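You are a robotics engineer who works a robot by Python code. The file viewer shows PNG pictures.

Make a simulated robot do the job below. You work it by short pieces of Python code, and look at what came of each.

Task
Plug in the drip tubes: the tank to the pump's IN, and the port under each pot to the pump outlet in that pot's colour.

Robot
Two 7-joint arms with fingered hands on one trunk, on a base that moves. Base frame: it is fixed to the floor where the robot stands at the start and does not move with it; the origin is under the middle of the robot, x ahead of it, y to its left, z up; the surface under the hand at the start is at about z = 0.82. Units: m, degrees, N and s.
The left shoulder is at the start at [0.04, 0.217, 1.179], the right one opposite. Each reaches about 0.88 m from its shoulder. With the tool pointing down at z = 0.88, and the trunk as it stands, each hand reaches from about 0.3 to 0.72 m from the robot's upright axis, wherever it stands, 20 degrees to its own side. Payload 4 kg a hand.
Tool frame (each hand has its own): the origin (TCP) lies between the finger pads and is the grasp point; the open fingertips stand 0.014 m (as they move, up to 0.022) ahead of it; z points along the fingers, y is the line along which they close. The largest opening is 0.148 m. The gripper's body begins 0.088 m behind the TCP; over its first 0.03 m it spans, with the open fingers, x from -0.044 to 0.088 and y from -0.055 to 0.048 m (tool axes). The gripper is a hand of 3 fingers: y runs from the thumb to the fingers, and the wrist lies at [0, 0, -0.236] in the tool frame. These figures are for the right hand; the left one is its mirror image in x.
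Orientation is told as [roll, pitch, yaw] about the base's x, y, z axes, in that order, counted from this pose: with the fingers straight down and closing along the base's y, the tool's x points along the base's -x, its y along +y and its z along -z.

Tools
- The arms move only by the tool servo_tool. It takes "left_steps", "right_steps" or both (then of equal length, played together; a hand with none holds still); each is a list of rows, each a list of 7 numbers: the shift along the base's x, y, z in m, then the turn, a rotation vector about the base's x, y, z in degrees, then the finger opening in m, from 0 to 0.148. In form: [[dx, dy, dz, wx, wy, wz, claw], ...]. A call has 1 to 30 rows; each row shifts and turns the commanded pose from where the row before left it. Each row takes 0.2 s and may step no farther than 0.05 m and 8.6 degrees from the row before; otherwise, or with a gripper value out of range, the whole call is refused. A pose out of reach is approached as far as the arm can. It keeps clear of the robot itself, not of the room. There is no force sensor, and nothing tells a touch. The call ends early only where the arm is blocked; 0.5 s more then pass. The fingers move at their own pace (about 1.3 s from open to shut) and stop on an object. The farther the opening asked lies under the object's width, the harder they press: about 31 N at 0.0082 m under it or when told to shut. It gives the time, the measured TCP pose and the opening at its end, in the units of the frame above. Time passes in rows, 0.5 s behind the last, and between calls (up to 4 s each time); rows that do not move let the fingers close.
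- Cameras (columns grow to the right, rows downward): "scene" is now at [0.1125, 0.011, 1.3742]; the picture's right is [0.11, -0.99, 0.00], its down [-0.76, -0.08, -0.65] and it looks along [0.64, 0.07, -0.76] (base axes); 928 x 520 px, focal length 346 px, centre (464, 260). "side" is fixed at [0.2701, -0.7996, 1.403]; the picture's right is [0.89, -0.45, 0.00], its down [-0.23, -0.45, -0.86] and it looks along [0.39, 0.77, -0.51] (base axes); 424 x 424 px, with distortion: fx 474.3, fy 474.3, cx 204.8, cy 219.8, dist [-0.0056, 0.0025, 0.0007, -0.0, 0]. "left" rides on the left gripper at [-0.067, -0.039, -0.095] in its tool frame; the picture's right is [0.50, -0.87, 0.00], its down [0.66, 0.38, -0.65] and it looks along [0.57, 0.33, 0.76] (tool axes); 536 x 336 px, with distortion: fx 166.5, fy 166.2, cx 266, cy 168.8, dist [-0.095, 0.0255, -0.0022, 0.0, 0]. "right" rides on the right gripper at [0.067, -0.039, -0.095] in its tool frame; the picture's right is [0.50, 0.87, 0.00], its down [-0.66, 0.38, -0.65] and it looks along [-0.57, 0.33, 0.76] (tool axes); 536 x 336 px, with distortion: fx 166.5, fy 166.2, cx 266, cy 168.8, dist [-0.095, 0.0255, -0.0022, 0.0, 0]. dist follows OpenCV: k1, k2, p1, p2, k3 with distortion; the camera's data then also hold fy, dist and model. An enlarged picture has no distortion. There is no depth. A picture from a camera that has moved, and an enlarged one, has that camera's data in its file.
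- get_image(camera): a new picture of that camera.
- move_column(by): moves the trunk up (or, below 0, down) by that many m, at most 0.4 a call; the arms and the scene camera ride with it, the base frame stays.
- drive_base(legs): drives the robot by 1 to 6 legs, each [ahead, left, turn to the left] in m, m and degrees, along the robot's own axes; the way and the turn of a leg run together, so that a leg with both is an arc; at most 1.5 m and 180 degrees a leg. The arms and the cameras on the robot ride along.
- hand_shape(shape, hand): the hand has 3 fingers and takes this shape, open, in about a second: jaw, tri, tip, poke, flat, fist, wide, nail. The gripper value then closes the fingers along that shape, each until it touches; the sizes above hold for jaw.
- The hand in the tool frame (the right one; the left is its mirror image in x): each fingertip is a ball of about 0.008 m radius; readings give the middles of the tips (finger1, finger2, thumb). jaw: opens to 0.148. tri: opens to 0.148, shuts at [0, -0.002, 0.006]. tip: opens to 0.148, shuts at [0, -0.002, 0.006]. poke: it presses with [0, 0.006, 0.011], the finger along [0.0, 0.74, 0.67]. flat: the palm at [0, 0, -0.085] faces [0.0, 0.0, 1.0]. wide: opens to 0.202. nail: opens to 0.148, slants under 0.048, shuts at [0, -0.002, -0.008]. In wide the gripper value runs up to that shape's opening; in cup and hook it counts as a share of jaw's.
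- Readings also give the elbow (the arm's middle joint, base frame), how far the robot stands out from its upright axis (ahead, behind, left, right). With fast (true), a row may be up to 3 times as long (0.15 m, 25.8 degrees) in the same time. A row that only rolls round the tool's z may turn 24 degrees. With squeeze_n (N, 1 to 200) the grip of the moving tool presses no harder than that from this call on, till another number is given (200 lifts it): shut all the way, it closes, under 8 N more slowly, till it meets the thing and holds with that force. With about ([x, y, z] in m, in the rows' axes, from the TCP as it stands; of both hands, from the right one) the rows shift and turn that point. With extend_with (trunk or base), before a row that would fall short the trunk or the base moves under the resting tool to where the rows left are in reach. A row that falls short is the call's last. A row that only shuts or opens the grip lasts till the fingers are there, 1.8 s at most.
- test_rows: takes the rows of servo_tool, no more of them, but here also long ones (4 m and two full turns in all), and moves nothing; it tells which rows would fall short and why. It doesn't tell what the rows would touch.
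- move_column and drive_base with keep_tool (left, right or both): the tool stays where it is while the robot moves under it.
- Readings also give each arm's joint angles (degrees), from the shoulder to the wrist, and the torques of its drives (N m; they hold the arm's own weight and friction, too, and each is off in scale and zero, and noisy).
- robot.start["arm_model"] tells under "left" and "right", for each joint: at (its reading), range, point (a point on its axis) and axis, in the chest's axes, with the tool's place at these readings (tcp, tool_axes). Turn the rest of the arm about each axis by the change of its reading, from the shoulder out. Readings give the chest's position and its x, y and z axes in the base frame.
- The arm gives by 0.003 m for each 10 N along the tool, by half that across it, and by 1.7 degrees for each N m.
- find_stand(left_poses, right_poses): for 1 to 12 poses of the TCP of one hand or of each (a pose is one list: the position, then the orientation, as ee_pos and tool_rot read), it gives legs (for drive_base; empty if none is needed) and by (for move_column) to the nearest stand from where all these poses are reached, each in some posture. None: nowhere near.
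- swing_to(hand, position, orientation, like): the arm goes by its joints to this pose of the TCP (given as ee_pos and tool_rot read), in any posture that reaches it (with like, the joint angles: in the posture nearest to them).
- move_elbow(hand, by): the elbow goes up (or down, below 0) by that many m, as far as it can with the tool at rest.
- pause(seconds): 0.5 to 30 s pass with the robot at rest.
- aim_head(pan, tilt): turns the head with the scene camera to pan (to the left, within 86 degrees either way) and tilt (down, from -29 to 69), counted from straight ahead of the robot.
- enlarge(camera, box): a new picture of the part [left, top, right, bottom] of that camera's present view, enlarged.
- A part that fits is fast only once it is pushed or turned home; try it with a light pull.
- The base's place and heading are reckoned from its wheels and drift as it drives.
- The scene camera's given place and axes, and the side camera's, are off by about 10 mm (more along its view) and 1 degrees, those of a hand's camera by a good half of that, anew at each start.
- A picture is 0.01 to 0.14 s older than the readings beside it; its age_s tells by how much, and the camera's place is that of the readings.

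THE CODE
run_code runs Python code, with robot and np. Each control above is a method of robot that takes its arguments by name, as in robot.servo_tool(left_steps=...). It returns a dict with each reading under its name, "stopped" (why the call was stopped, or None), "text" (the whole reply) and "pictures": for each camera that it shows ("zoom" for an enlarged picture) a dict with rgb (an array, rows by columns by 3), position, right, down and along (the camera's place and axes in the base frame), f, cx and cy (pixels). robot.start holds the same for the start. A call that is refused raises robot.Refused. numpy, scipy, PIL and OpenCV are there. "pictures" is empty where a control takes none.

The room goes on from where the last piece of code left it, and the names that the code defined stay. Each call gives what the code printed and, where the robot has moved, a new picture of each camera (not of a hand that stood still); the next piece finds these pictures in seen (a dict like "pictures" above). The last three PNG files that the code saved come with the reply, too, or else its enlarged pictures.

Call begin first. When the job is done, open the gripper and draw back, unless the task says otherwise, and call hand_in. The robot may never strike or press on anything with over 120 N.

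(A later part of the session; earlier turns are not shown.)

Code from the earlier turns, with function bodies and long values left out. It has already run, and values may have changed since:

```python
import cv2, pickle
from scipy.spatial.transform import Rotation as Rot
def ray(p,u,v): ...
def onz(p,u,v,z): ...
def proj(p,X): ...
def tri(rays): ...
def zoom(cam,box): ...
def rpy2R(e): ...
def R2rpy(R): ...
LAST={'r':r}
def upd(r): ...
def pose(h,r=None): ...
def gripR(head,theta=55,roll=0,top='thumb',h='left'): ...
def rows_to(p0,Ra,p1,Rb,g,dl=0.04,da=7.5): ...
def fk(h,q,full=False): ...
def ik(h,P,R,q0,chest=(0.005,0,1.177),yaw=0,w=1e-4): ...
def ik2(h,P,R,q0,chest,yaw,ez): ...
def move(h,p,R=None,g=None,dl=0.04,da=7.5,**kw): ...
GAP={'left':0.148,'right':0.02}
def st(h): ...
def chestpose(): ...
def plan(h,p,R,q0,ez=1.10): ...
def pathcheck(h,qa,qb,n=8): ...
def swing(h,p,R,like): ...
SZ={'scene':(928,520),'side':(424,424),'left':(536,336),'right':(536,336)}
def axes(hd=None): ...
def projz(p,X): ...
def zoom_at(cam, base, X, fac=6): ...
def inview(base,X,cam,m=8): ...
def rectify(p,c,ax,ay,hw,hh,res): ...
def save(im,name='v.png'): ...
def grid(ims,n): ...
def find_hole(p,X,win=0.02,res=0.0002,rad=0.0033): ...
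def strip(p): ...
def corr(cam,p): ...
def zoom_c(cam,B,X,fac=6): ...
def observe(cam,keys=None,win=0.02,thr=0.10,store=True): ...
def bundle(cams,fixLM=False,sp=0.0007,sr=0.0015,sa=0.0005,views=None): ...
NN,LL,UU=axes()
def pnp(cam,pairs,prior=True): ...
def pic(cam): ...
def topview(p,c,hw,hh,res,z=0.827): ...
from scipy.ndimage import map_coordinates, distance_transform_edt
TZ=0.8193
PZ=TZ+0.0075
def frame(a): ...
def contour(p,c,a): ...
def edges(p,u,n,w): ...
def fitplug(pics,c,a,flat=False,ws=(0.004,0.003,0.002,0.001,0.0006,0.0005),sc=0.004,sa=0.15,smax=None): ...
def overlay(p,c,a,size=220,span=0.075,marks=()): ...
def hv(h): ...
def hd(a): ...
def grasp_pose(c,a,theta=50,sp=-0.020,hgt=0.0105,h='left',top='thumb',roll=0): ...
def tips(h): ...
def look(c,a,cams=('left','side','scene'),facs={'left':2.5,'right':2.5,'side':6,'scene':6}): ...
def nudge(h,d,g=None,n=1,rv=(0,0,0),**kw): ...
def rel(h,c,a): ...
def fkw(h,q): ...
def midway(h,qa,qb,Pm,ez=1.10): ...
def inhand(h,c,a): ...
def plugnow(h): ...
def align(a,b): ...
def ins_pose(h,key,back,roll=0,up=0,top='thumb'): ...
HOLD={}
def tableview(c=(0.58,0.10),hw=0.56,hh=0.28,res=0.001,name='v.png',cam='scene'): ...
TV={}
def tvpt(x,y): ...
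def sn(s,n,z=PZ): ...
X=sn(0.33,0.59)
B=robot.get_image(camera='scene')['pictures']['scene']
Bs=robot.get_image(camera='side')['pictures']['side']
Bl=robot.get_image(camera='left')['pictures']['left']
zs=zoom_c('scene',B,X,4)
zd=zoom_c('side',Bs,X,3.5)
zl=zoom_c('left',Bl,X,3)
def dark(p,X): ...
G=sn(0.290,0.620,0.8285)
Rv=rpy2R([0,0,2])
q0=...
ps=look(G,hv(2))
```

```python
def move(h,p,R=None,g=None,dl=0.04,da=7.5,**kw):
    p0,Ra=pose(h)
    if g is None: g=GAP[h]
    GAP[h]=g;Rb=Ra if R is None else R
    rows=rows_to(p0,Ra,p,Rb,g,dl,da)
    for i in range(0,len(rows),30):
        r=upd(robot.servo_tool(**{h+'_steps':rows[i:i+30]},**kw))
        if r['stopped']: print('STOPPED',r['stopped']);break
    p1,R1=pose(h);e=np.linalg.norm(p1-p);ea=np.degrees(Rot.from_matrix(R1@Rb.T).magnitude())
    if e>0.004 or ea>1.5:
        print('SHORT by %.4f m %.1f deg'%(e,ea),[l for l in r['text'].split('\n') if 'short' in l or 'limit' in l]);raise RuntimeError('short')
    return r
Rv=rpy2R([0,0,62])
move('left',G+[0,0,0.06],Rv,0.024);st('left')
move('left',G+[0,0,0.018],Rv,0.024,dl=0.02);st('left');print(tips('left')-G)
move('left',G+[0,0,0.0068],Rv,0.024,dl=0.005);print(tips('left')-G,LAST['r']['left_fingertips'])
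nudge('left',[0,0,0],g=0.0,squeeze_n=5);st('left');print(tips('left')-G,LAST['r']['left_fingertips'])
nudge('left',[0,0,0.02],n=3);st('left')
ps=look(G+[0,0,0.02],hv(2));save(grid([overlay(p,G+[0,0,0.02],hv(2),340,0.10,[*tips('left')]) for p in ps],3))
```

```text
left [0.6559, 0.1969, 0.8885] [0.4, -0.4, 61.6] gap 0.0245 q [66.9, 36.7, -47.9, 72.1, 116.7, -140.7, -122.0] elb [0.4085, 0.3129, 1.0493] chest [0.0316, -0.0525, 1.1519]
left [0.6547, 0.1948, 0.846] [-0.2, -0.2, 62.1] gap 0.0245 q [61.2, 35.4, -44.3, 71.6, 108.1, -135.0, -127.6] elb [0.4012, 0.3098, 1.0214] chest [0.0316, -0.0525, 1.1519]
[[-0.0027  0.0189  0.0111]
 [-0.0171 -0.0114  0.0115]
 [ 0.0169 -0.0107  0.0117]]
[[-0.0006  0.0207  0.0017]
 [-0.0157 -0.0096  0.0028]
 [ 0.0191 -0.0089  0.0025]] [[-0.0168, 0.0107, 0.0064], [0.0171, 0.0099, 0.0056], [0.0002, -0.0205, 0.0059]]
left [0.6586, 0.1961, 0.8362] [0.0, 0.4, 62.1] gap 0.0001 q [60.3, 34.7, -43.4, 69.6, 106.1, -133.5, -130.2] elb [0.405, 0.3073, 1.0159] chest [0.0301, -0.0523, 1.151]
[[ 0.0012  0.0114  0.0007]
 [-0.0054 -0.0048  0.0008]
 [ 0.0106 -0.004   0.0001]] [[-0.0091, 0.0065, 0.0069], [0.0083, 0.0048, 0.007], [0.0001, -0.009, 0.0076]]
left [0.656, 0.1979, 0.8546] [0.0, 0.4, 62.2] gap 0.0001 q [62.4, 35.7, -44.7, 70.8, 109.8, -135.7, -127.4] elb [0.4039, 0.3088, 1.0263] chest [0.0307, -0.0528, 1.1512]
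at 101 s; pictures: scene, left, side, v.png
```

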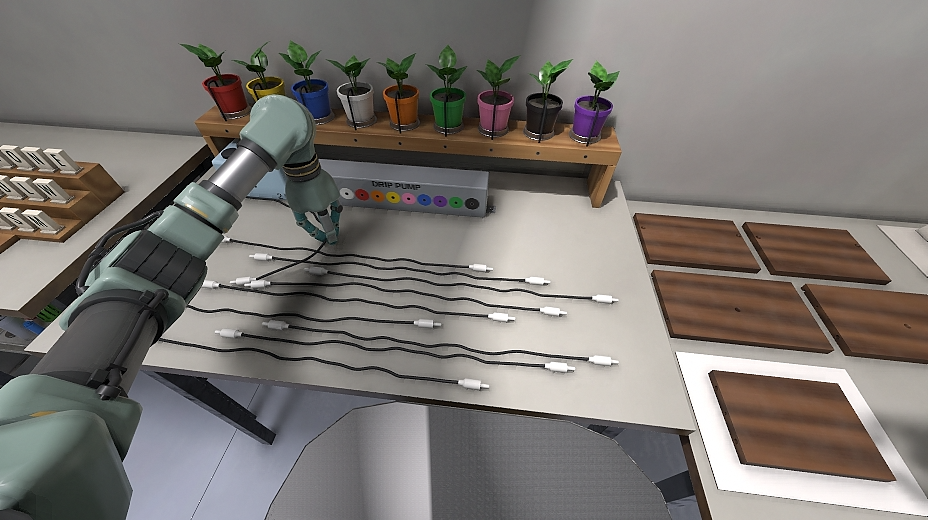

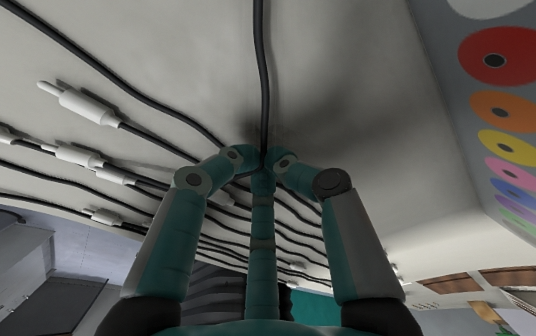

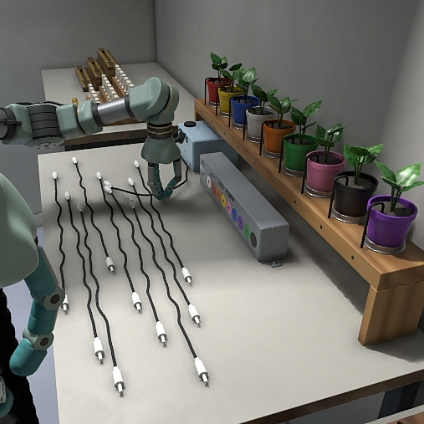

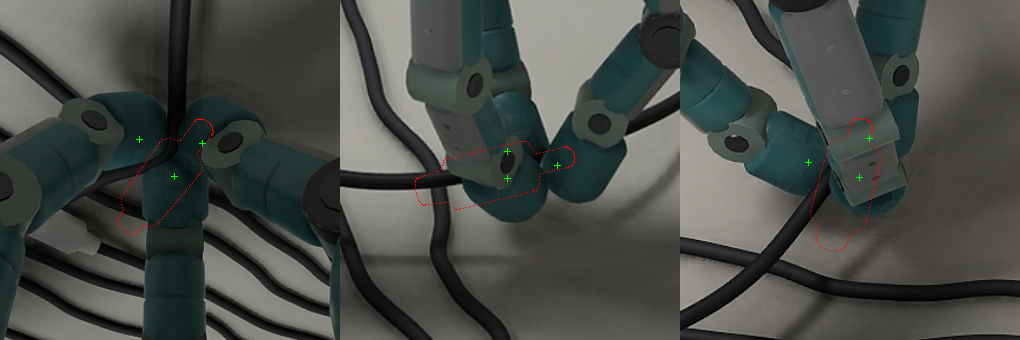

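```python
move('left',sn(0.29,0.61,0.93),rpy2R([0,0,70]),dl=0.015)
move('left',sn(0.22,0.63,0.96),rpy2R([0,0,110]),dl=0.012,da=5);st('left')
```

```text
left [0.6568, 0.124, 0.9608] [0.0, -0.4, 109.8] gap 0.0001 q [83.5, 33.6, -67.4, 71.8, 128.7, -135.1, -66.1] elb [0.4381, 0.2889, 1.1262] chest [0.0308, -0.0533, 1.1508]
at 105 s; pictures: scene, left, side
```

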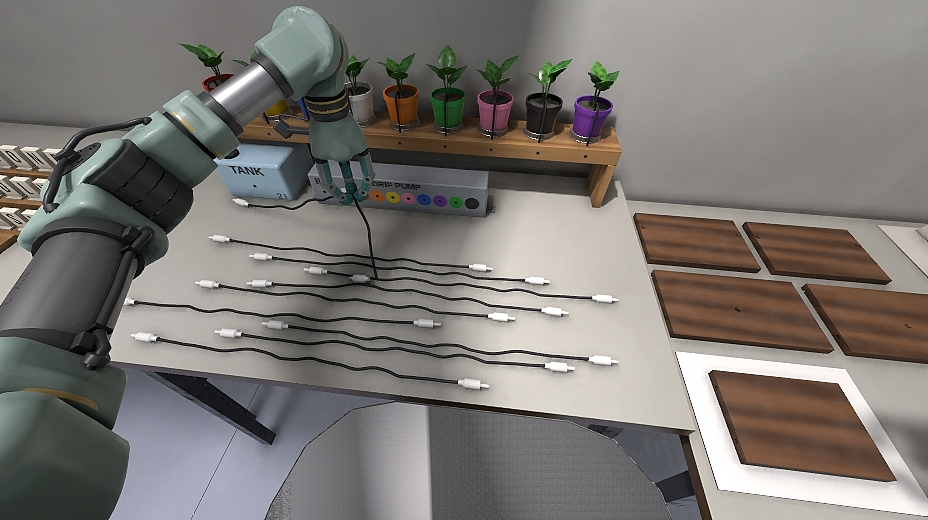

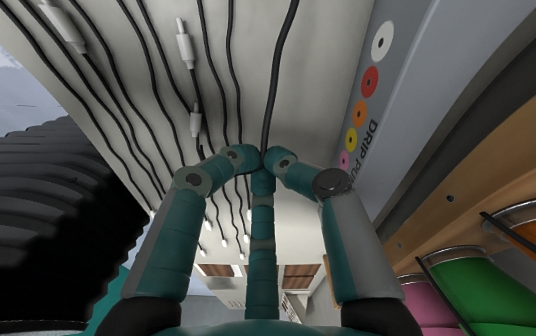

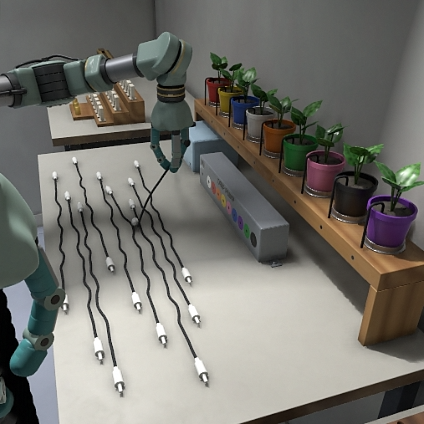

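```python
save(grid([zoom('side',[95,140,225,270])['rgb'],zoom('scene',[290,175,440,305])['rgb'][:424]],2))
```

```text
at 105 s; pictures: v.png
```

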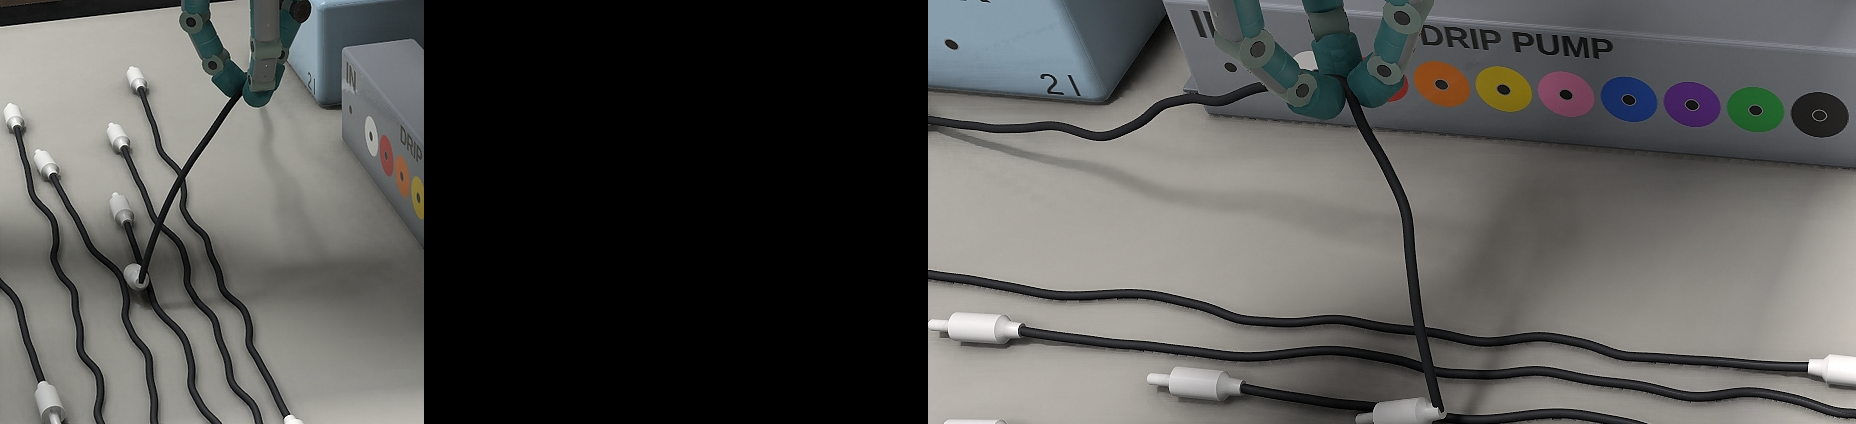

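```python
move('left',sn(0.20,0.63,1.03),rpy2R([0,0,130]),dl=0.015,da=5)
move('left',sn(0.05,0.66,1.03),rpy2R([0,0,150]),dl=0.015,da=5);st('left')
```

```text
left [0.6597, -0.0463, 1.0298] [0.1, -0.1, 149.9] gap 0.0001 q [98.7, 11.1, -83.0, 52.3, 137.0, -127.4, -24.6] elb [0.4594, 0.147, 1.2117] chest [0.0313, -0.0542, 1.1511]
at 110 s; pictures: scene, left, side
```

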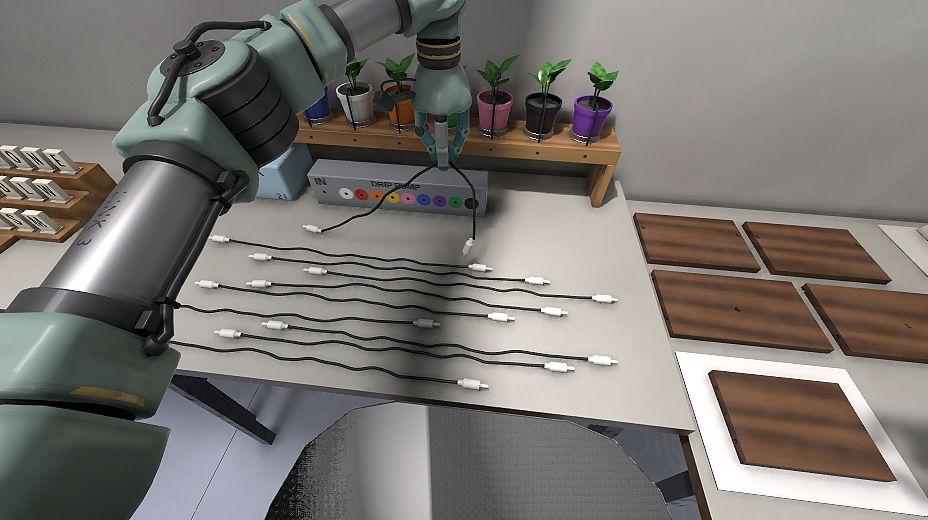

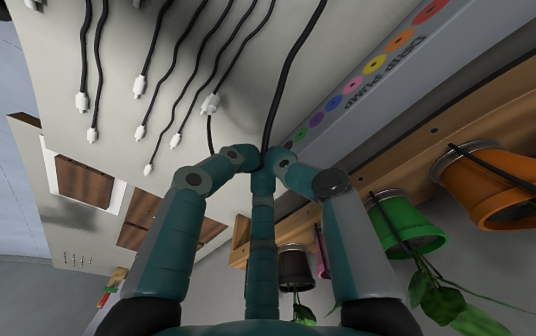

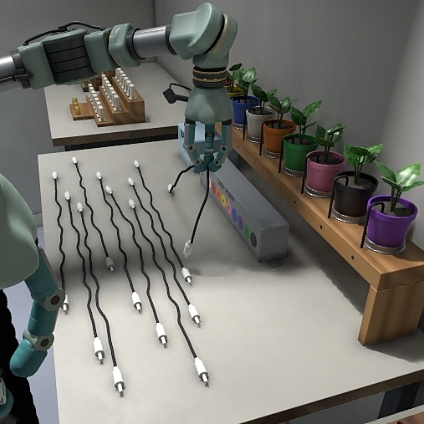

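```python
Sc,Sd=corr('scene',seen['scene']),corr('side',seen['side'])
t0,_=tri([ray(Sc,464,257),ray(Sd,185,258)]);t1,_=tri([ray(Sc,473,239),ray(Sd,191,241)])
def tosn(X): return np.round([X@LL,X@NN,X[2]],4)
print(tosn(t0),tosn(t1))
move('left',sn(0.03,0.69,1.03),rpy2R([0,0,175]),dl=0.015,da=5)
Sc,Sd=pic('scene'),pic('side')
save(grid([zoom('side',[150,170,260,280])['rgb'],zoom('scene',[410,175,530,295])['rgb'][:424,200:700]],2))
```

```text
[0.0063 0.5988 0.8454] [-0.0092  0.6062  0.8932]
at 115 s; pictures: scene, left, side, v.png
```

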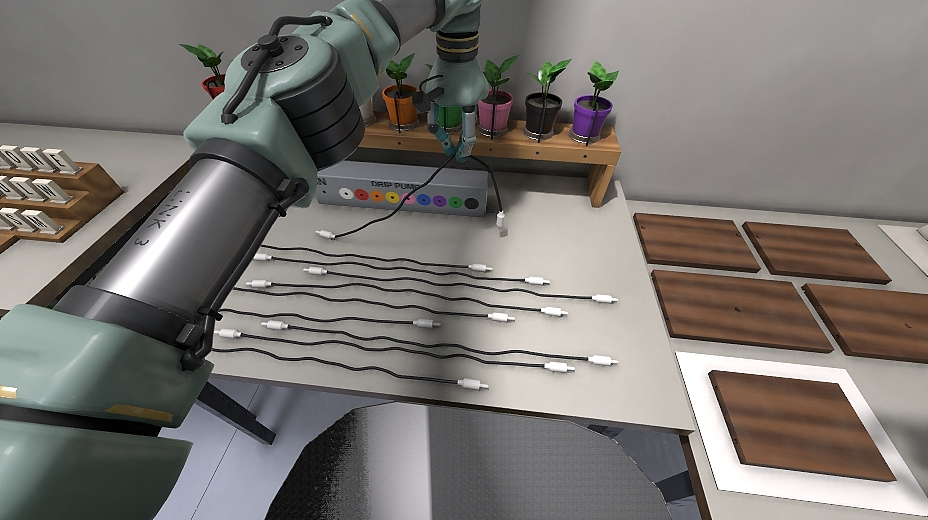

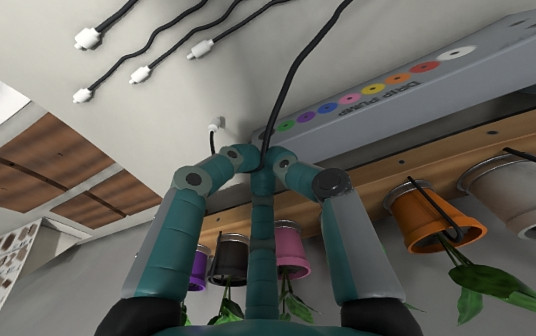

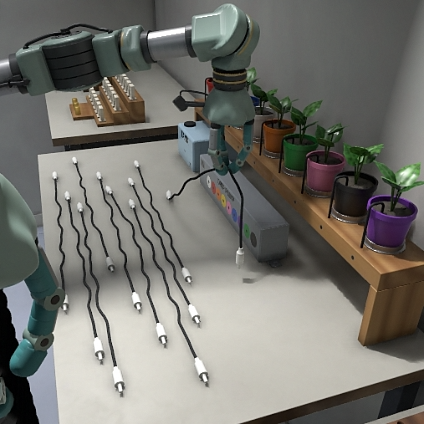

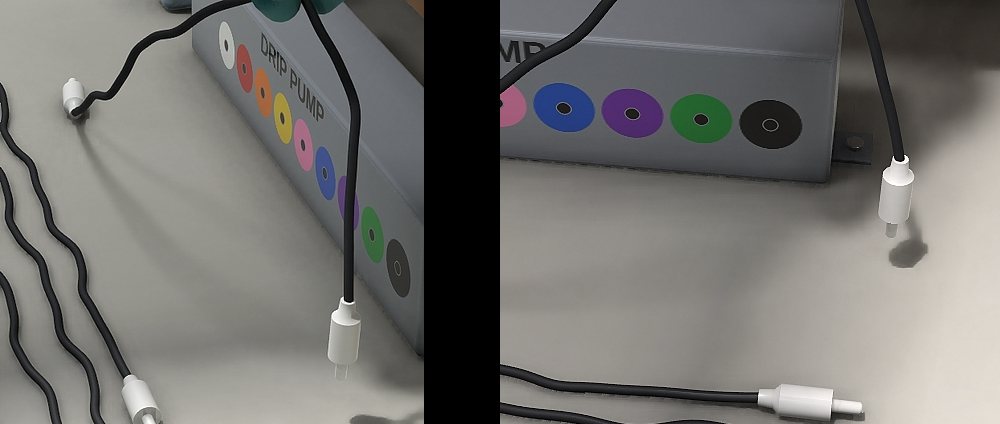

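```python
for s,n,z,yw in [(0.03,0.69,1.005,175),(0.075,0.68,0.975,172),(0.11,0.67,0.93,168),(0.135,0.66,0.88,165),(0.14,0.66,0.842,162)]:
    move('left',sn(s,n,z),rpy2R([0,0,yw]),dl=0.012,da=5)
nudge('left',[0,0,0],g=0.03,squeeze_n=20)
move('left',sn(0.14,0.66,0.95),None,dl=0.02)
move('left',sn(0.42,0.55,1.10),gripR(-8,45),dl=0.04);st('left')
tableview(c=(0.64,0.08),hw=0.40,hh=0.16,res=0.0008);
```

```text
left [0.6061, 0.3345, 1.0987] [-44.9, -0.6, 82.2] gap 0.0293 q [78.4, 81.6, -54.2, 113.1, 100.5, -88.7, -123.0] elb [0.2261, 0.502, 1.1571] chest [0.0297, -0.053, 1.1526]
at 131 s; pictures: scene, left, side, v.png
```

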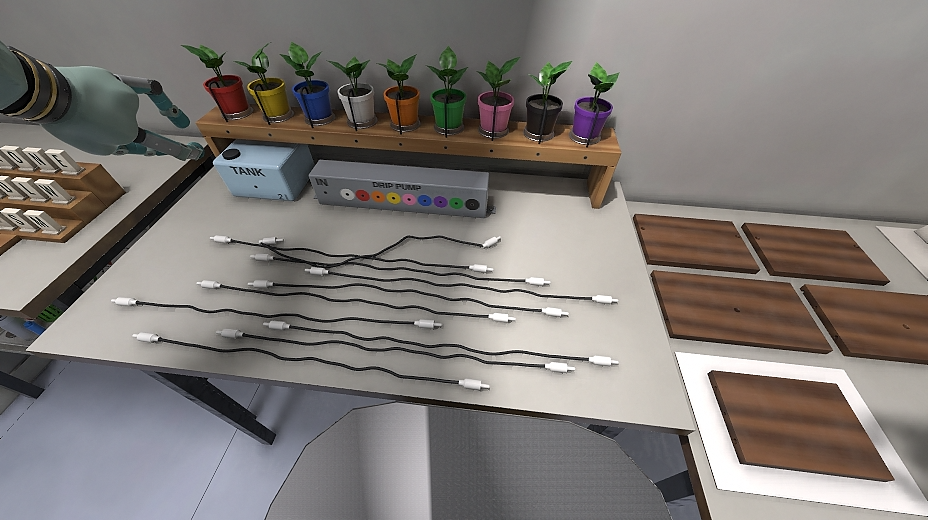

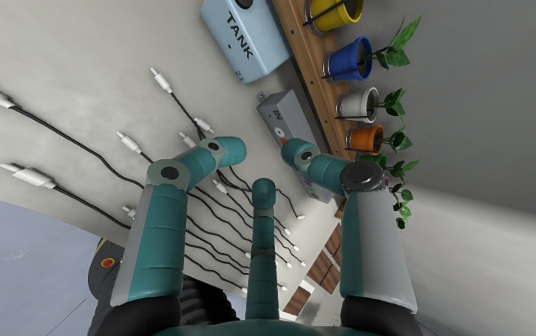

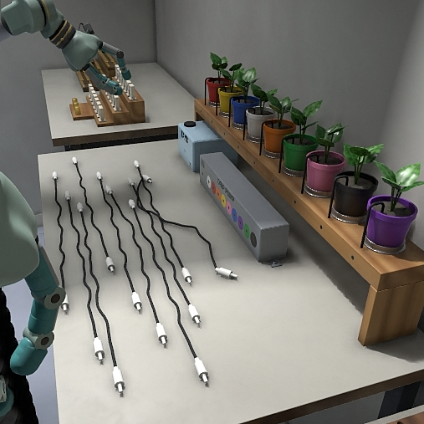

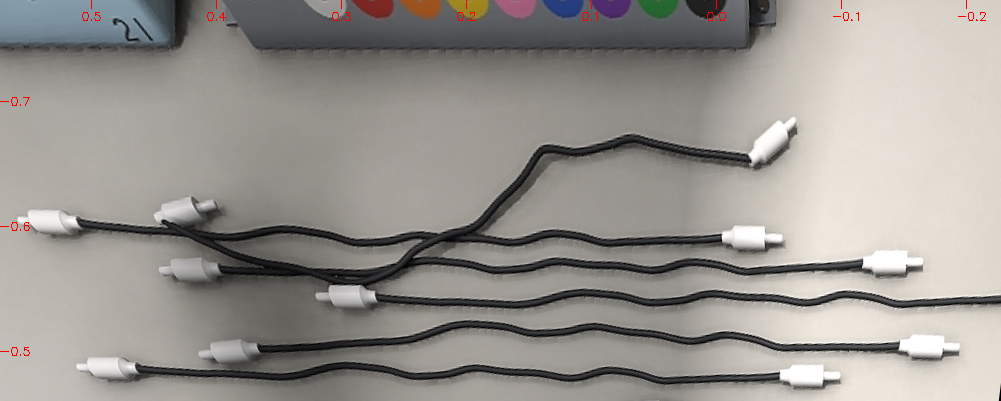

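```python
def findplug(X,h,cams=('scene',),B=None,dh=(0,-15,15)):
    ps=[zoom_c(cam,B or robot.get_image(camera=cam)['pictures'][cam],X,6 if cam in('scene','side') else 3) for cam in cams]
    best=None
    for d in dh:
        for ds in (0.010,0.006,0.014):
            a=hv(h+d);c,a,q=fitplug(ps,X+ds*a,a,flat=True,ws=(0.003,0.002,0.001,0.0006));n=sum(int(x.split('/')[0]) for x in q)
            if best is None or n>best[0]: best=(n,c,a,q)
        if best[0]>0.62*sum(int(x.split('/')[1]) for x in best[3]): break
    return best[1],best[2],best[3],ps
c,a,qq,ps=findplug(tvpt(773,142),-55);print(c,hd(a),qq)
P,R=grasp_pose(c,a,theta=48,sp=-0.019)
q,e1,e2=plan('left',P+[0,0,0.08],R,[80,30,-100,80,90,-25,-130],1.10);print(q,e1,e2)
print(plan('left',P,R,q,1.06))
save(overlay(ps[0],c,a))
```

```text
[ 0.6609 -0.1508  0.8268] -56.35746294001663 ['134/188']
[  80.2979   30.226   -89.3155   93.9217   76.0025  -47.6636 -142.9663] 3.6627654589185206e-14 2.650165642004809e-12
(array([  73.7976,   28.4726,  -93.5136,   88.6715,   66.6624,  -38.3018, -144.4032]), np.float64(4.005343912602226e-12), np.float64(2.3103880769981473e-10))
at 131 s; pictures: v.png
```

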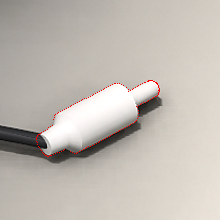

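```python
move('left',sn(0.1,0.60,0.98),gripR(-40,48),0.032)
move('left',P+[0,0,0.05],R,0.032)
move('left',P+[0,0,0.012],R,0.032,dl=0.015);st('left');print(rel('left',c,a),LAST['r']['left_fingertips'])
p_,_=pose('left');e=P-p_;e[2]=-0.007
nudge('left',e,n=2);print(rel('left',c,a),LAST['r']['left_fingertips'],LAST['r']['left_joint torques'])
for i in range(4):
    nudge('left',[0,0,-0.0015]);print(rel('left',c,a),LAST['r']['left_fingertips'],LAST['r']['left_joint torques'])
ps=look(c,a);save(grid([overlay(p,c,a,380,0.10,tips('left')) for p in ps],3))
```

```text
left [0.652, -0.1361, 0.8532] [-47.9, 0.1, 33.7] gap 0.0306 q [59.4, 26.6, -67.3, 91.0, 69.6, -58.2, -152.7] elb [0.4113, 0.254, 0.9933] chest [0.0298, -0.0547, 1.1529]
[[-21.1, 21.1, 13.5], [-21.3, -20.1, 13.7], [3.0, 1.4, 40.4]] [[-0.0204, 0.0122, 0.0057], [0.0208, 0.0122, 0.0055], [-0.0006, -0.0239, 0.0056]]
[[-20.4, 19.5, 4.7], [-20.5, -21.7, 4.9], [3.8, -0.2, 31.6]] [[-0.0204, 0.0122, 0.0057], [0.0208, 0.0122, 0.0055], [-0.0006, -0.0239, 0.0056]] [18.41, -0.48, 5.81, 1.3, -0.14, 0.26, -0.11]
[[-19.7, 19.5, 5.9], [-19.8, -21.7, 6.1], [4.4, -0.3, 32.9]] [[-0.0204, 0.0122, 0.0057], [0.0208, 0.0122, 0.0055], [-0.0006, -0.0239, 0.0056]] [17.71, -0.81, 5.56, 1.14, -0.21, 0.28, -0.12]
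[[-20.2, 19.6, 3.5], [-20.3, -21.6, 3.7], [3.8, -0.2, 30.5]] [[-0.0204, 0.0122, 0.0057], [0.0208, 0.0122, 0.0055], [-0.0006, -0.0239, 0.0056]] [17.61, -0.92, 5.9, 1.14, -0.2, 0.28, -0.18]
[[-20.5, 19.7, 2.3], [-20.6, -21.5, 2.5], [3.5, -0.1, 29.3]] [[-0.0204, 0.0122, 0.0057], [0.0208, 0.0122, 0.0055], [-0.0006, -0.0239, 0.0056]] [17.36, -0.66, 5.52, 1.2, -0.15, 0.26, -0.12]
[[-20.2, 20.6, 1.4], [-19.5, -22.2, 0.7], [3.1, -0.0, 27.3]] [[-0.0213, 0.0108, 0.0055], [0.0215, 0.011, 0.0065], [-0.0006, -0.0239, 0.0056]] [16.31, 0.29, 4.99, 0.79, -0.04, -0.05, -0.14]
at 140 s; pictures: scene, left, side, v.png
```

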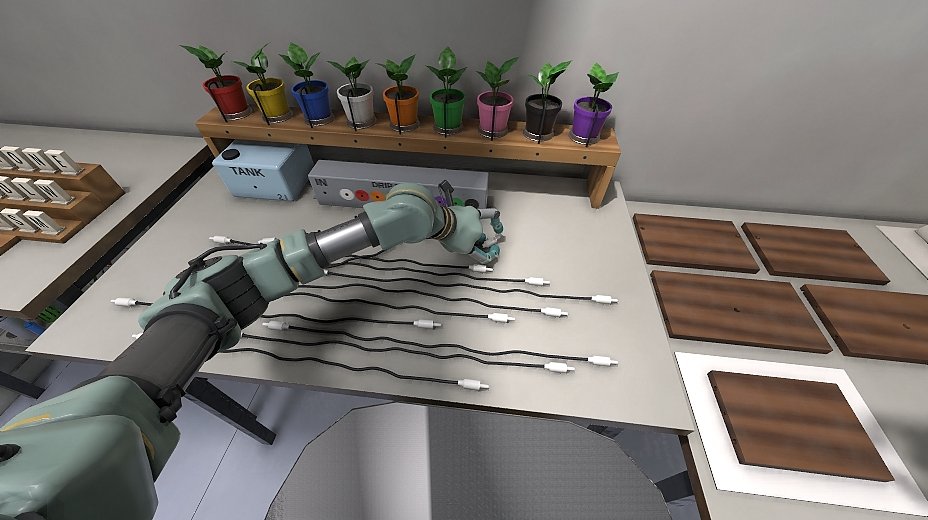

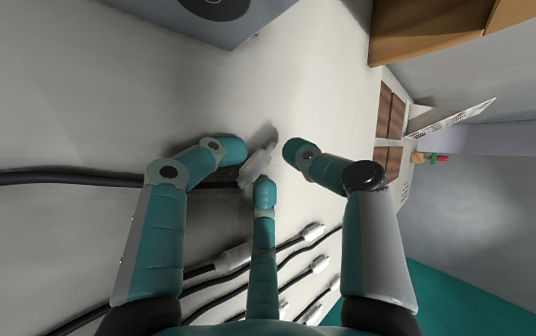

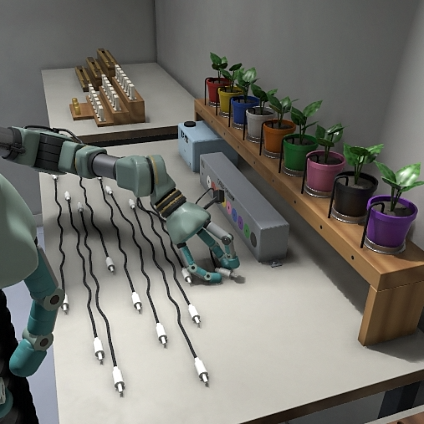

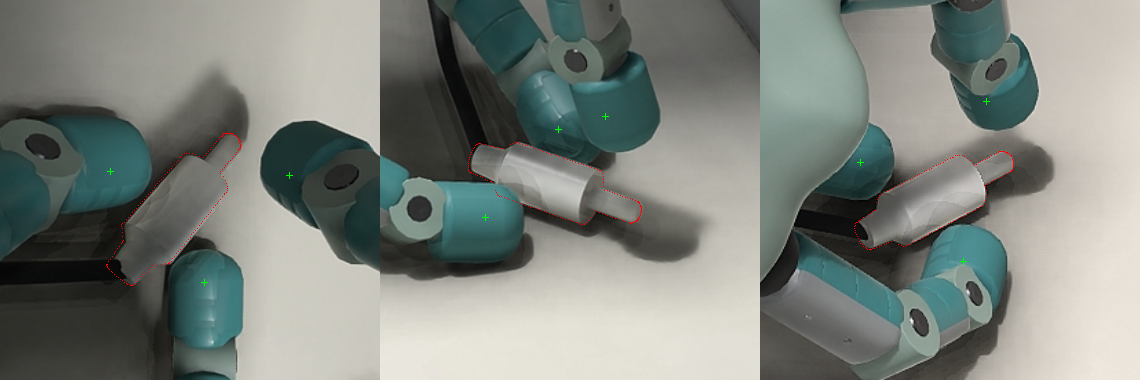

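```python
def rep(h,c,a): r=LAST['r'];print(rel(h,c,a),np.round(np.array(r[h+'_fingertips'])*1e3,1).tolist(),r[h+'_finger_gap'],r[h+'_joint torques'][:4])
nudge('left',[0,0,-0.001],g=0.027,squeeze_n=20);rep('left',c,a)
nudge('left',[0,0,-0.001],g=0.022);rep('left',c,a)
ps=look(c,a);ims=[overlay(p,c,a,300,0.08,tips('left')) for p in ps]
nudge('left',[0,0,-0.001],g=0.017);rep('left',c,a)
ps=look(c,a);ims+=[overlay(p,c,a,300,0.08,tips('left')) for p in ps];save(grid(ims,3))
```

```text
[[-18.7, 16.1, 2.8], [-17.5, -18.7, 1.3], [1.5, 0.1, 23.9]] [[-16.7, 9.1, 4.4], [18.1, 9.4, 6.3], [-0.6, -20.1, 5.4]] 0.0266 [17.0, 0.01, 5.11, 1.03]
[[-18.3, 14.3, 2.4], [-18.3, -16.8, 2.3], [0.0, -0.7, 22.2]] [[-14.9, 7.7, 5.1], [16.1, 7.9, 5.2], [0.1, -19.2, 5.5]] 0.0224 [17.49, -0.29, 5.47, 0.95]
[[-17.1, 11.1, 4.3], [-17.3, -14.9, 4.7], [-10.2, -1.4, 15.9]] [[-12.6, 4.4, 4.3], [13.4, 4.3, 3.9], [-0.1, -8.8, 1.7]] 0.017 [17.3, -0.86, 6.09, 1.67]
at 143 s; pictures: scene, left, side, v.png
```

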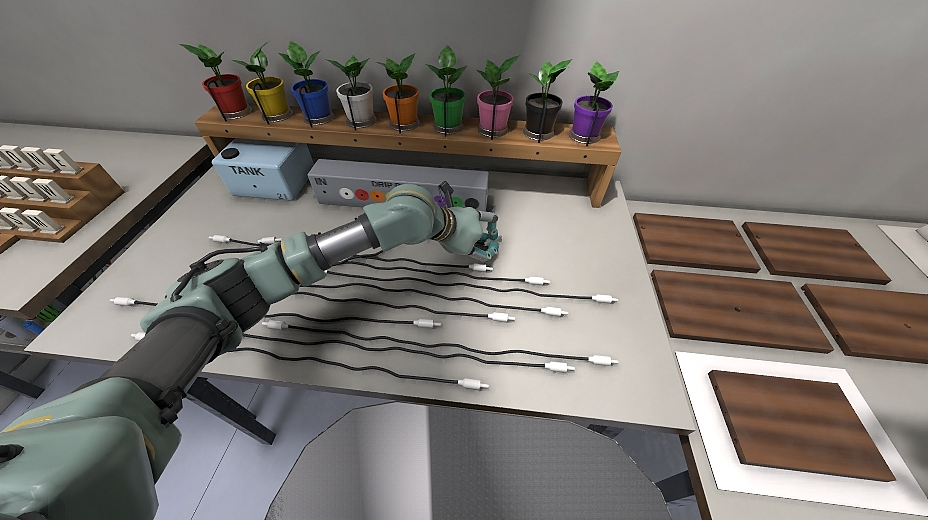

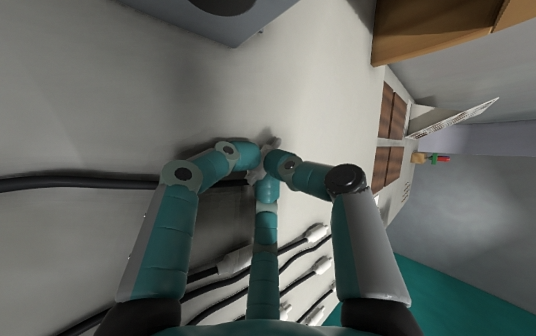

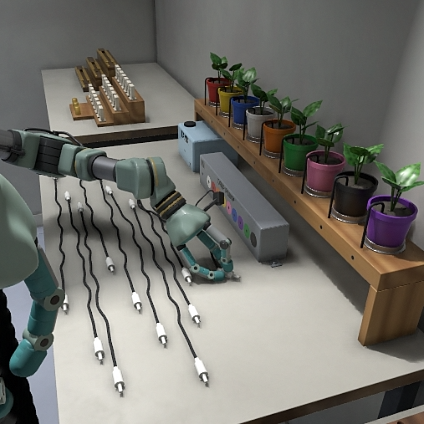

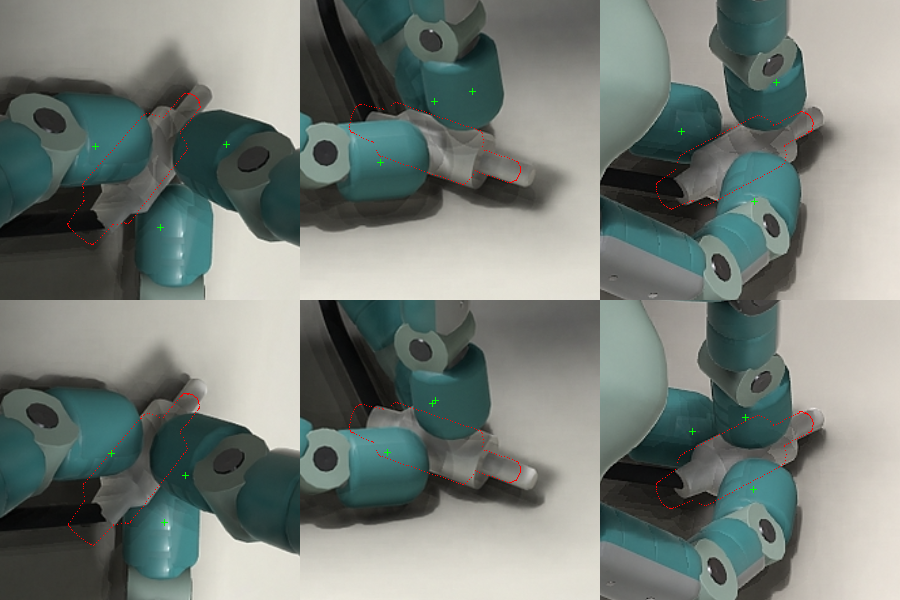

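```python
def measure(h,cc,aa,cams=None,ws=(0.003,0.002,0.001,0.0006,0.0005)):
    ps=look(cc,aa,cams or (h,'side','scene'))
    c1,a1,qq=fitplug(ps,cc,aa,ws=ws);HOLD[h]=inhand(h,c1,a1);return c1,a1,qq,ps
def show(ps,c,a,size=300,span=0.08,marks=()): return [overlay(p,c,a,size,span,marks) for p in ps]
c1,a1,qq,ps=measure('left',c+0.004*a+[0,0,0.001],a);print(qq,a1,HOLD['left']);rep('left',c1,a1)
nudge('left',[0,0,0.03],n=4)
c1,a1,qq,ps=measure('left',*plugnow('left'));print(qq,a1,HOLD['left']);rep('left',c1,a1);ims=show(ps,c1,a1)
upd(robot.pause(seconds=10))
c1,a1,qq,ps=measure('left',*plugnow('left'));print(qq,a1,HOLD['left']);rep('left',c1,a1);ims+=show(ps,c1,a1);save(grid(ims,3))
```

```text
['36/191', '105/196', '41/191'] [ 0.5675 -0.8219 -0.0492] (array([-0.0019, -0.0066,  0.0236]), array([-0.0144, -0.6304,  0.7762]))
[[-21.8, 11.1, 3.6], [-22.4, -14.9, 4.0], [-15.7, -1.5, 15.5]] [[-12.6, 4.4, 4.3], [13.4, 4.3, 3.9], [-0.1, -8.8, 1.7]] 0.017 [17.3, -0.86, 6.09, 1.67]
['14/189', '7/190', '28/189'] [ 0.4587 -0.888  -0.0314] (array([-0.002 , -0.0072,  0.0256]), array([ 0.1128, -0.641 ,  0.7592]))
[[-26.0, 9.2, 1.2], [-23.1, -19.5, 0.9], [-9.4, -3.0, 18.6]] [[-14.1, 7.8, 5.8], [14.8, 8.4, 5.8], [0.0, -15.2, 6.2]] 0.017 [18.78, 0.18, 5.82, 1.46]
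['21/190', '5/195', '32/191'] [ 0.4432 -0.8939 -0.0676] (array([-0.0019, -0.0064,  0.0256]), array([ 0.1271, -0.6091,  0.7829]))
[[-25.7, 9.0, 0.9], [-22.3, -19.7, 0.7], [-9.5, -2.9, 18.9]] [[-14.1, 7.8, 5.8], [14.8, 8.4, 5.8], [0.0, -15.2, 6.2]] 0.017 [18.2, 0.01, 6.05, 1.21]
at 155 s; pictures: scene, left, side, v.png
```

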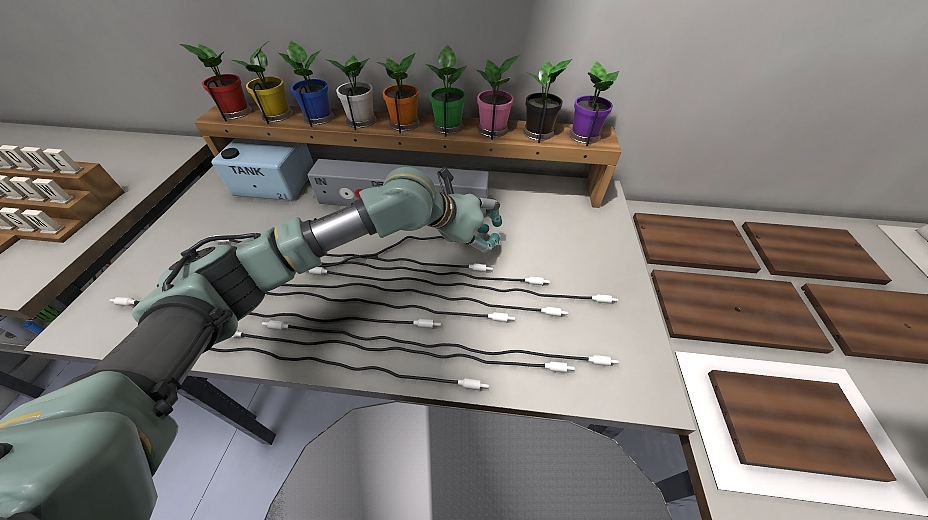

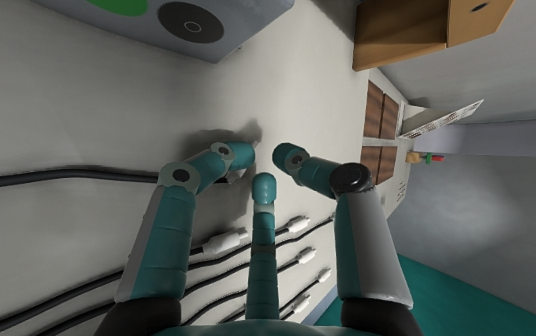

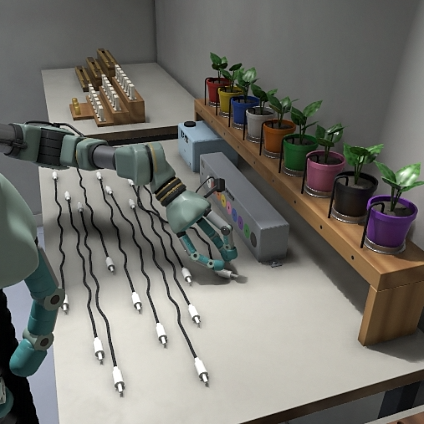

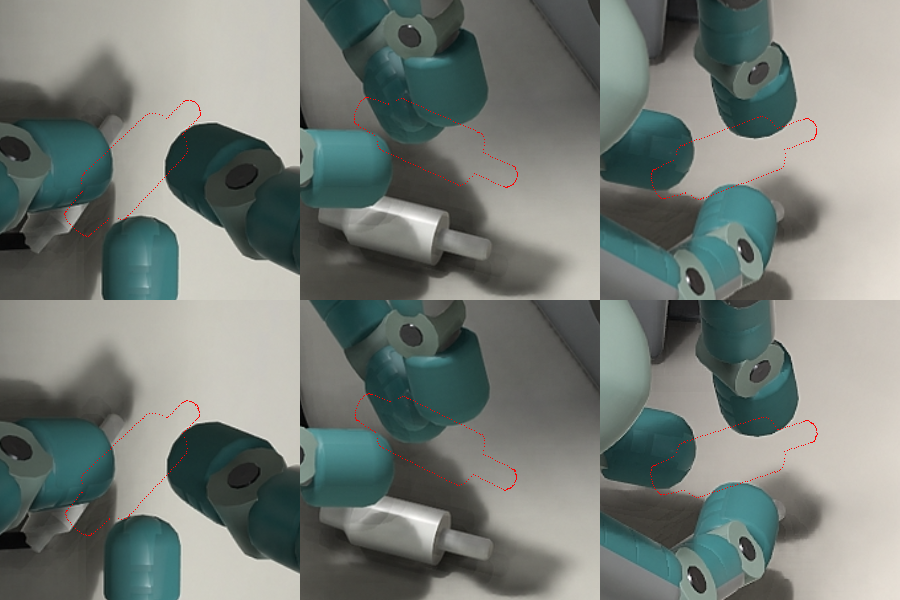

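```python
nudge('left',[0,0,0],g=0.032)
def refit_table(c,a,cams=('left','side','scene')):
    ps=look(c,a,cams);best=None
    for ds in (0,0.004,-0.004):
        c1,a1,qq=fitplug(ps,c+ds*a,a,flat=True,ws=(0.003,0.002,0.001,0.0006));n=sum(int(x.split('/')[0]) for x in qq)
        if best is None or n>best[0]: best=(n,c1,a1,qq)
    return best[1],best[2],best[3],ps
c,a,qq,ps=refit_table(c+0.003*a,a);print(c,hd(a),qq)
P,R=grasp_pose(c,a,theta=50,sp=-0.017,hgt=0.0115)
move('left',P+[0,0,0.010],R,0.032,dl=0.015)
def mid_err(h,c,a,sp,hg):
    t=tips(h);m=t[np.argsort(t[:,2])[:2]].mean(0);T=c+sp*a;T[2]=TZ+hg;return T-m
e=mid_err('left',c,a,-0.019,0.0095);nudge('left',e,n=3);rep('left',c,a)
nudge('left',[0,0,-0.0012],g=0.026,squeeze_n=8);rep('left',c,a)
nudge('left',[0,0,-0.002],g=0.018);rep('left',c,a)
c1,a1,qq,ps=measure('left',c+0.003*a,a);print(qq,a1,HOLD['left']);rep('left',c1,a1);ims=show(ps,c1,a1)
nudge('left',[0,0,0.015],n=4)
c1,a1,qq,ps=measure('left',*plugnow('left'));print(qq,a1,HOLD['left']);rep('left',c1,a1);ims+=show(ps,c1,a1);save(grid(ims,3))
```

```text
[ 0.6611 -0.1518  0.8269] -49.3281242299182 ['8/207', '123/202', '75/186']
[[-19.4, 21.8, 2.8], [-20.0, -20.7, 3.0], [3.2, 0.7, 31.1]] [[-21.1, 12.4, 6.4], [21.4, 12.4, 5.9], [-0.1, -23.9, 5.6]] 0.0325 [17.02, -0.74, 5.46, 1.82]
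[[-18.7, 17.1, 3.9], [-20.0, -15.5, 5.1], [-0.1, 0.2, 27.3]] [[-16.8, 9.7, 5.9], [15.8, 9.5, 4.3], [0.0, -20.2, 5.2]] 0.0272 [17.23, 0.0, 5.74, 1.75]
[[-18.1, 15.4, 5.1], [-17.5, -12.6, 4.9], [-1.4, 1.6, 22.6]] [[-13.9, 7.5, 4.1], [14.1, 7.1, 4.7], [-0.2, -16.7, 5.6]] 0.0231 [16.93, -0.74, 5.47, 1.71]
['64/197', '57/199', '60/189'] [ 0.6529 -0.7569  0.0294] (array([-0.0009, -0.0026,  0.0222]), array([-0.0067, -0.665 ,  0.7468]))
[[-20.1, 13.2, 4.5], [-19.6, -14.8, 4.4], [-3.0, -0.7, 21.6]] [[-13.9, 7.5, 4.1], [14.1, 7.1, 4.7], [-0.2, -16.7, 5.6]] 0.0231 [16.93, -0.74, 5.47, 1.71]
['26/189', '8/204', '23/185'] [ 0.6592 -0.7463 -0.0918] (array([ 0.0002, -0.0034,  0.0235]), array([-0.0181, -0.5696,  0.8217]))
[[-20.7, 15.7, 0.2], [-21.4, -14.2, 0.2], [-6.9, 0.4, 22.0]] [[-15.2, 8.4, 6.1], [14.7, 8.4, 5.9], [-0.2, -17.6, 5.3]] 0.0179 [18.05, 0.37, 5.74, 1.61]
at 161 s; pictures: scene, left, side, v.png
```

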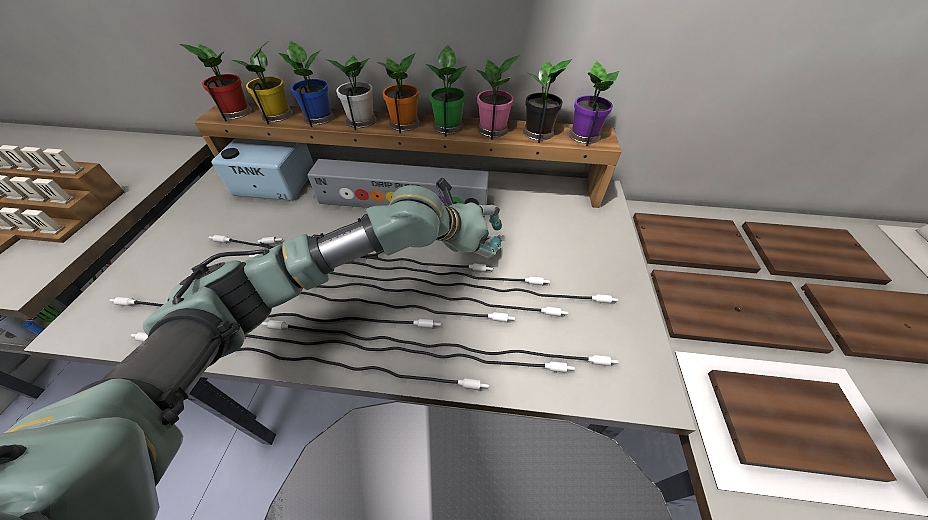

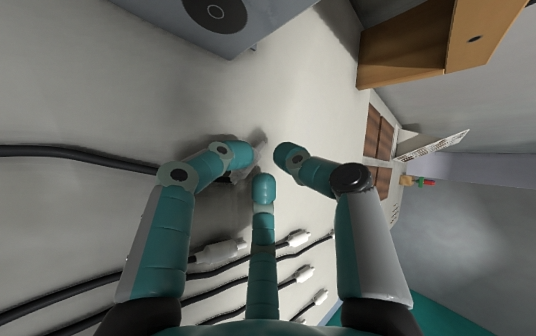

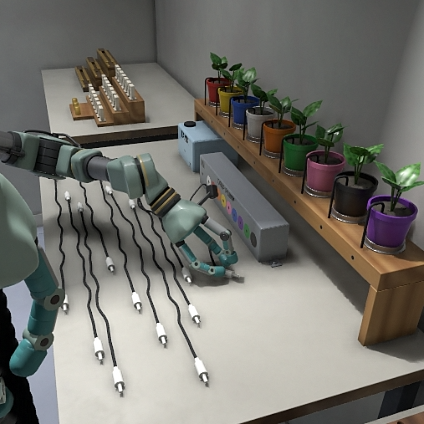

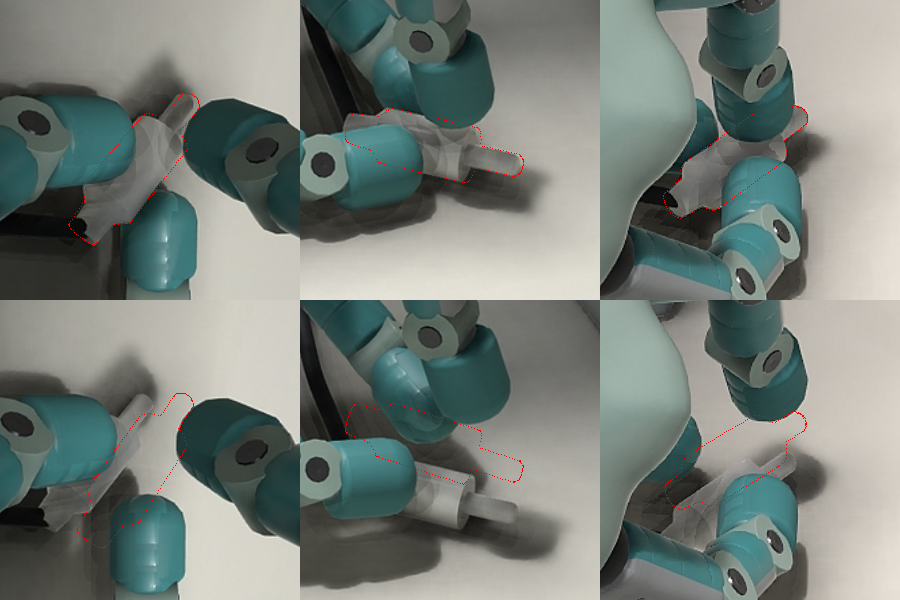

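```python
def trial(c,a,theta,g,sq,sink=0.003,sp=-0.019,hg=0.0100,h='left',top='thumb'):
    nudge(h,[0,0,0],g=0.032)
    c,a,qq,ps=refit_table(c,a,(h,'side','scene'));print('plug',c,hd(a),qq)
    P,R=grasp_pose(c,a,theta=theta,sp=sp+0.002,hgt=hg+0.002,h=h,top=top)
    move(h,P+[0,0,0.010],R,0.032,dl=0.015)
    nudge(h,mid_err(h,c,a,sp,hg),n=3);rep(h,c,a)
    nudge(h,[0,0,-0.0015],g=0.024,squeeze_n=sq);rep(h,c,a)
    nudge(h,[0,0,-sink],g=g,n=3);nudge(h,[0,0,0],n=3);rep(h,c,a)
    c1,a1,qq,ps=measure(h,c+0.003*a,a);print(qq,a1,HOLD[h]);rep(h,c1,a1);ims=show(ps,c1,a1)
    nudge(h,[0,0,0.015],n=5)
    c2,a2,qq,ps=measure(h,*plugnow(h));print(qq,a2,HOLD[h]);rep(h,c2,a2);ims+=show(ps,c2,a2);save(grid(ims,3))
    return c1,a1
cT,aT=trial(c+0.002*a,a,50,0.009,8)
```

```text
plug [ 0.6631 -0.1521  0.8268] -48.7761902129216 ['87/201', '82/205', '110/188']
[[-18.7, 20.8, 1.7], [-18.7, -20.7, 2.8], [3.9, 0.9, 29.2]] [[-20.4, 11.6, 6.1], [21.1, 10.7, 5.3], [-0.5, -24.0, 5.6]] 0.0309 [16.95, 0.4, 5.57, 1.71]
[[-17.6, 16.1, 5.0], [-18.3, -13.3, 4.5], [-2.9, 1.5, 23.2]] [[-15.0, 6.8, 4.3], [14.4, 7.6, 3.9], [-0.5, -16.6, 3.7]] 0.0259 [17.43, -1.03, 6.01, 2.0]
[[-17.1, 12.1, 2.5], [-15.7, -12.5, 3.9], [-9.0, -0.9, 14.4]] [[-12.9, 5.5, 4.6], [11.7, 3.6, 4.7], [0.1, -8.8, 3.1]] 0.0153 [18.07, 0.08, 5.65, 1.56]
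['59/192', '88/204', '76/185'] [ 0.6698 -0.7425 -0.0044] (array([-0.0025, -0.0056,  0.0208]), array([-0.0131, -0.6407,  0.7677]))
[[-19.4, 10.7, 1.9], [-18.4, -14.0, 3.3], [-11.6, -2.5, 13.8]] [[-12.9, 5.5, 4.6], [11.7, 3.6, 4.7], [0.1, -8.8, 3.1]] 0.0153 [18.07, 0.08, 5.65, 1.56]
['54/196', '66/200', '50/182'] [ 0.6654 -0.7465 -0.0003] (array([-0.0023, -0.0045,  0.0217]), array([-0.0072, -0.6439,  0.7651]))
[[-19.5, 10.8, 3.4], [-18.4, -13.8, 4.7], [-10.7, -2.2, 16.1]] [[-12.9, 5.5, 4.6], [11.7, 3.6, 4.7], [0.0, -10.0, 3.2]] 0.0153 [18.32, 0.11, 5.86, 1.7]
at 168 s; pictures: scene, side, v.png
```

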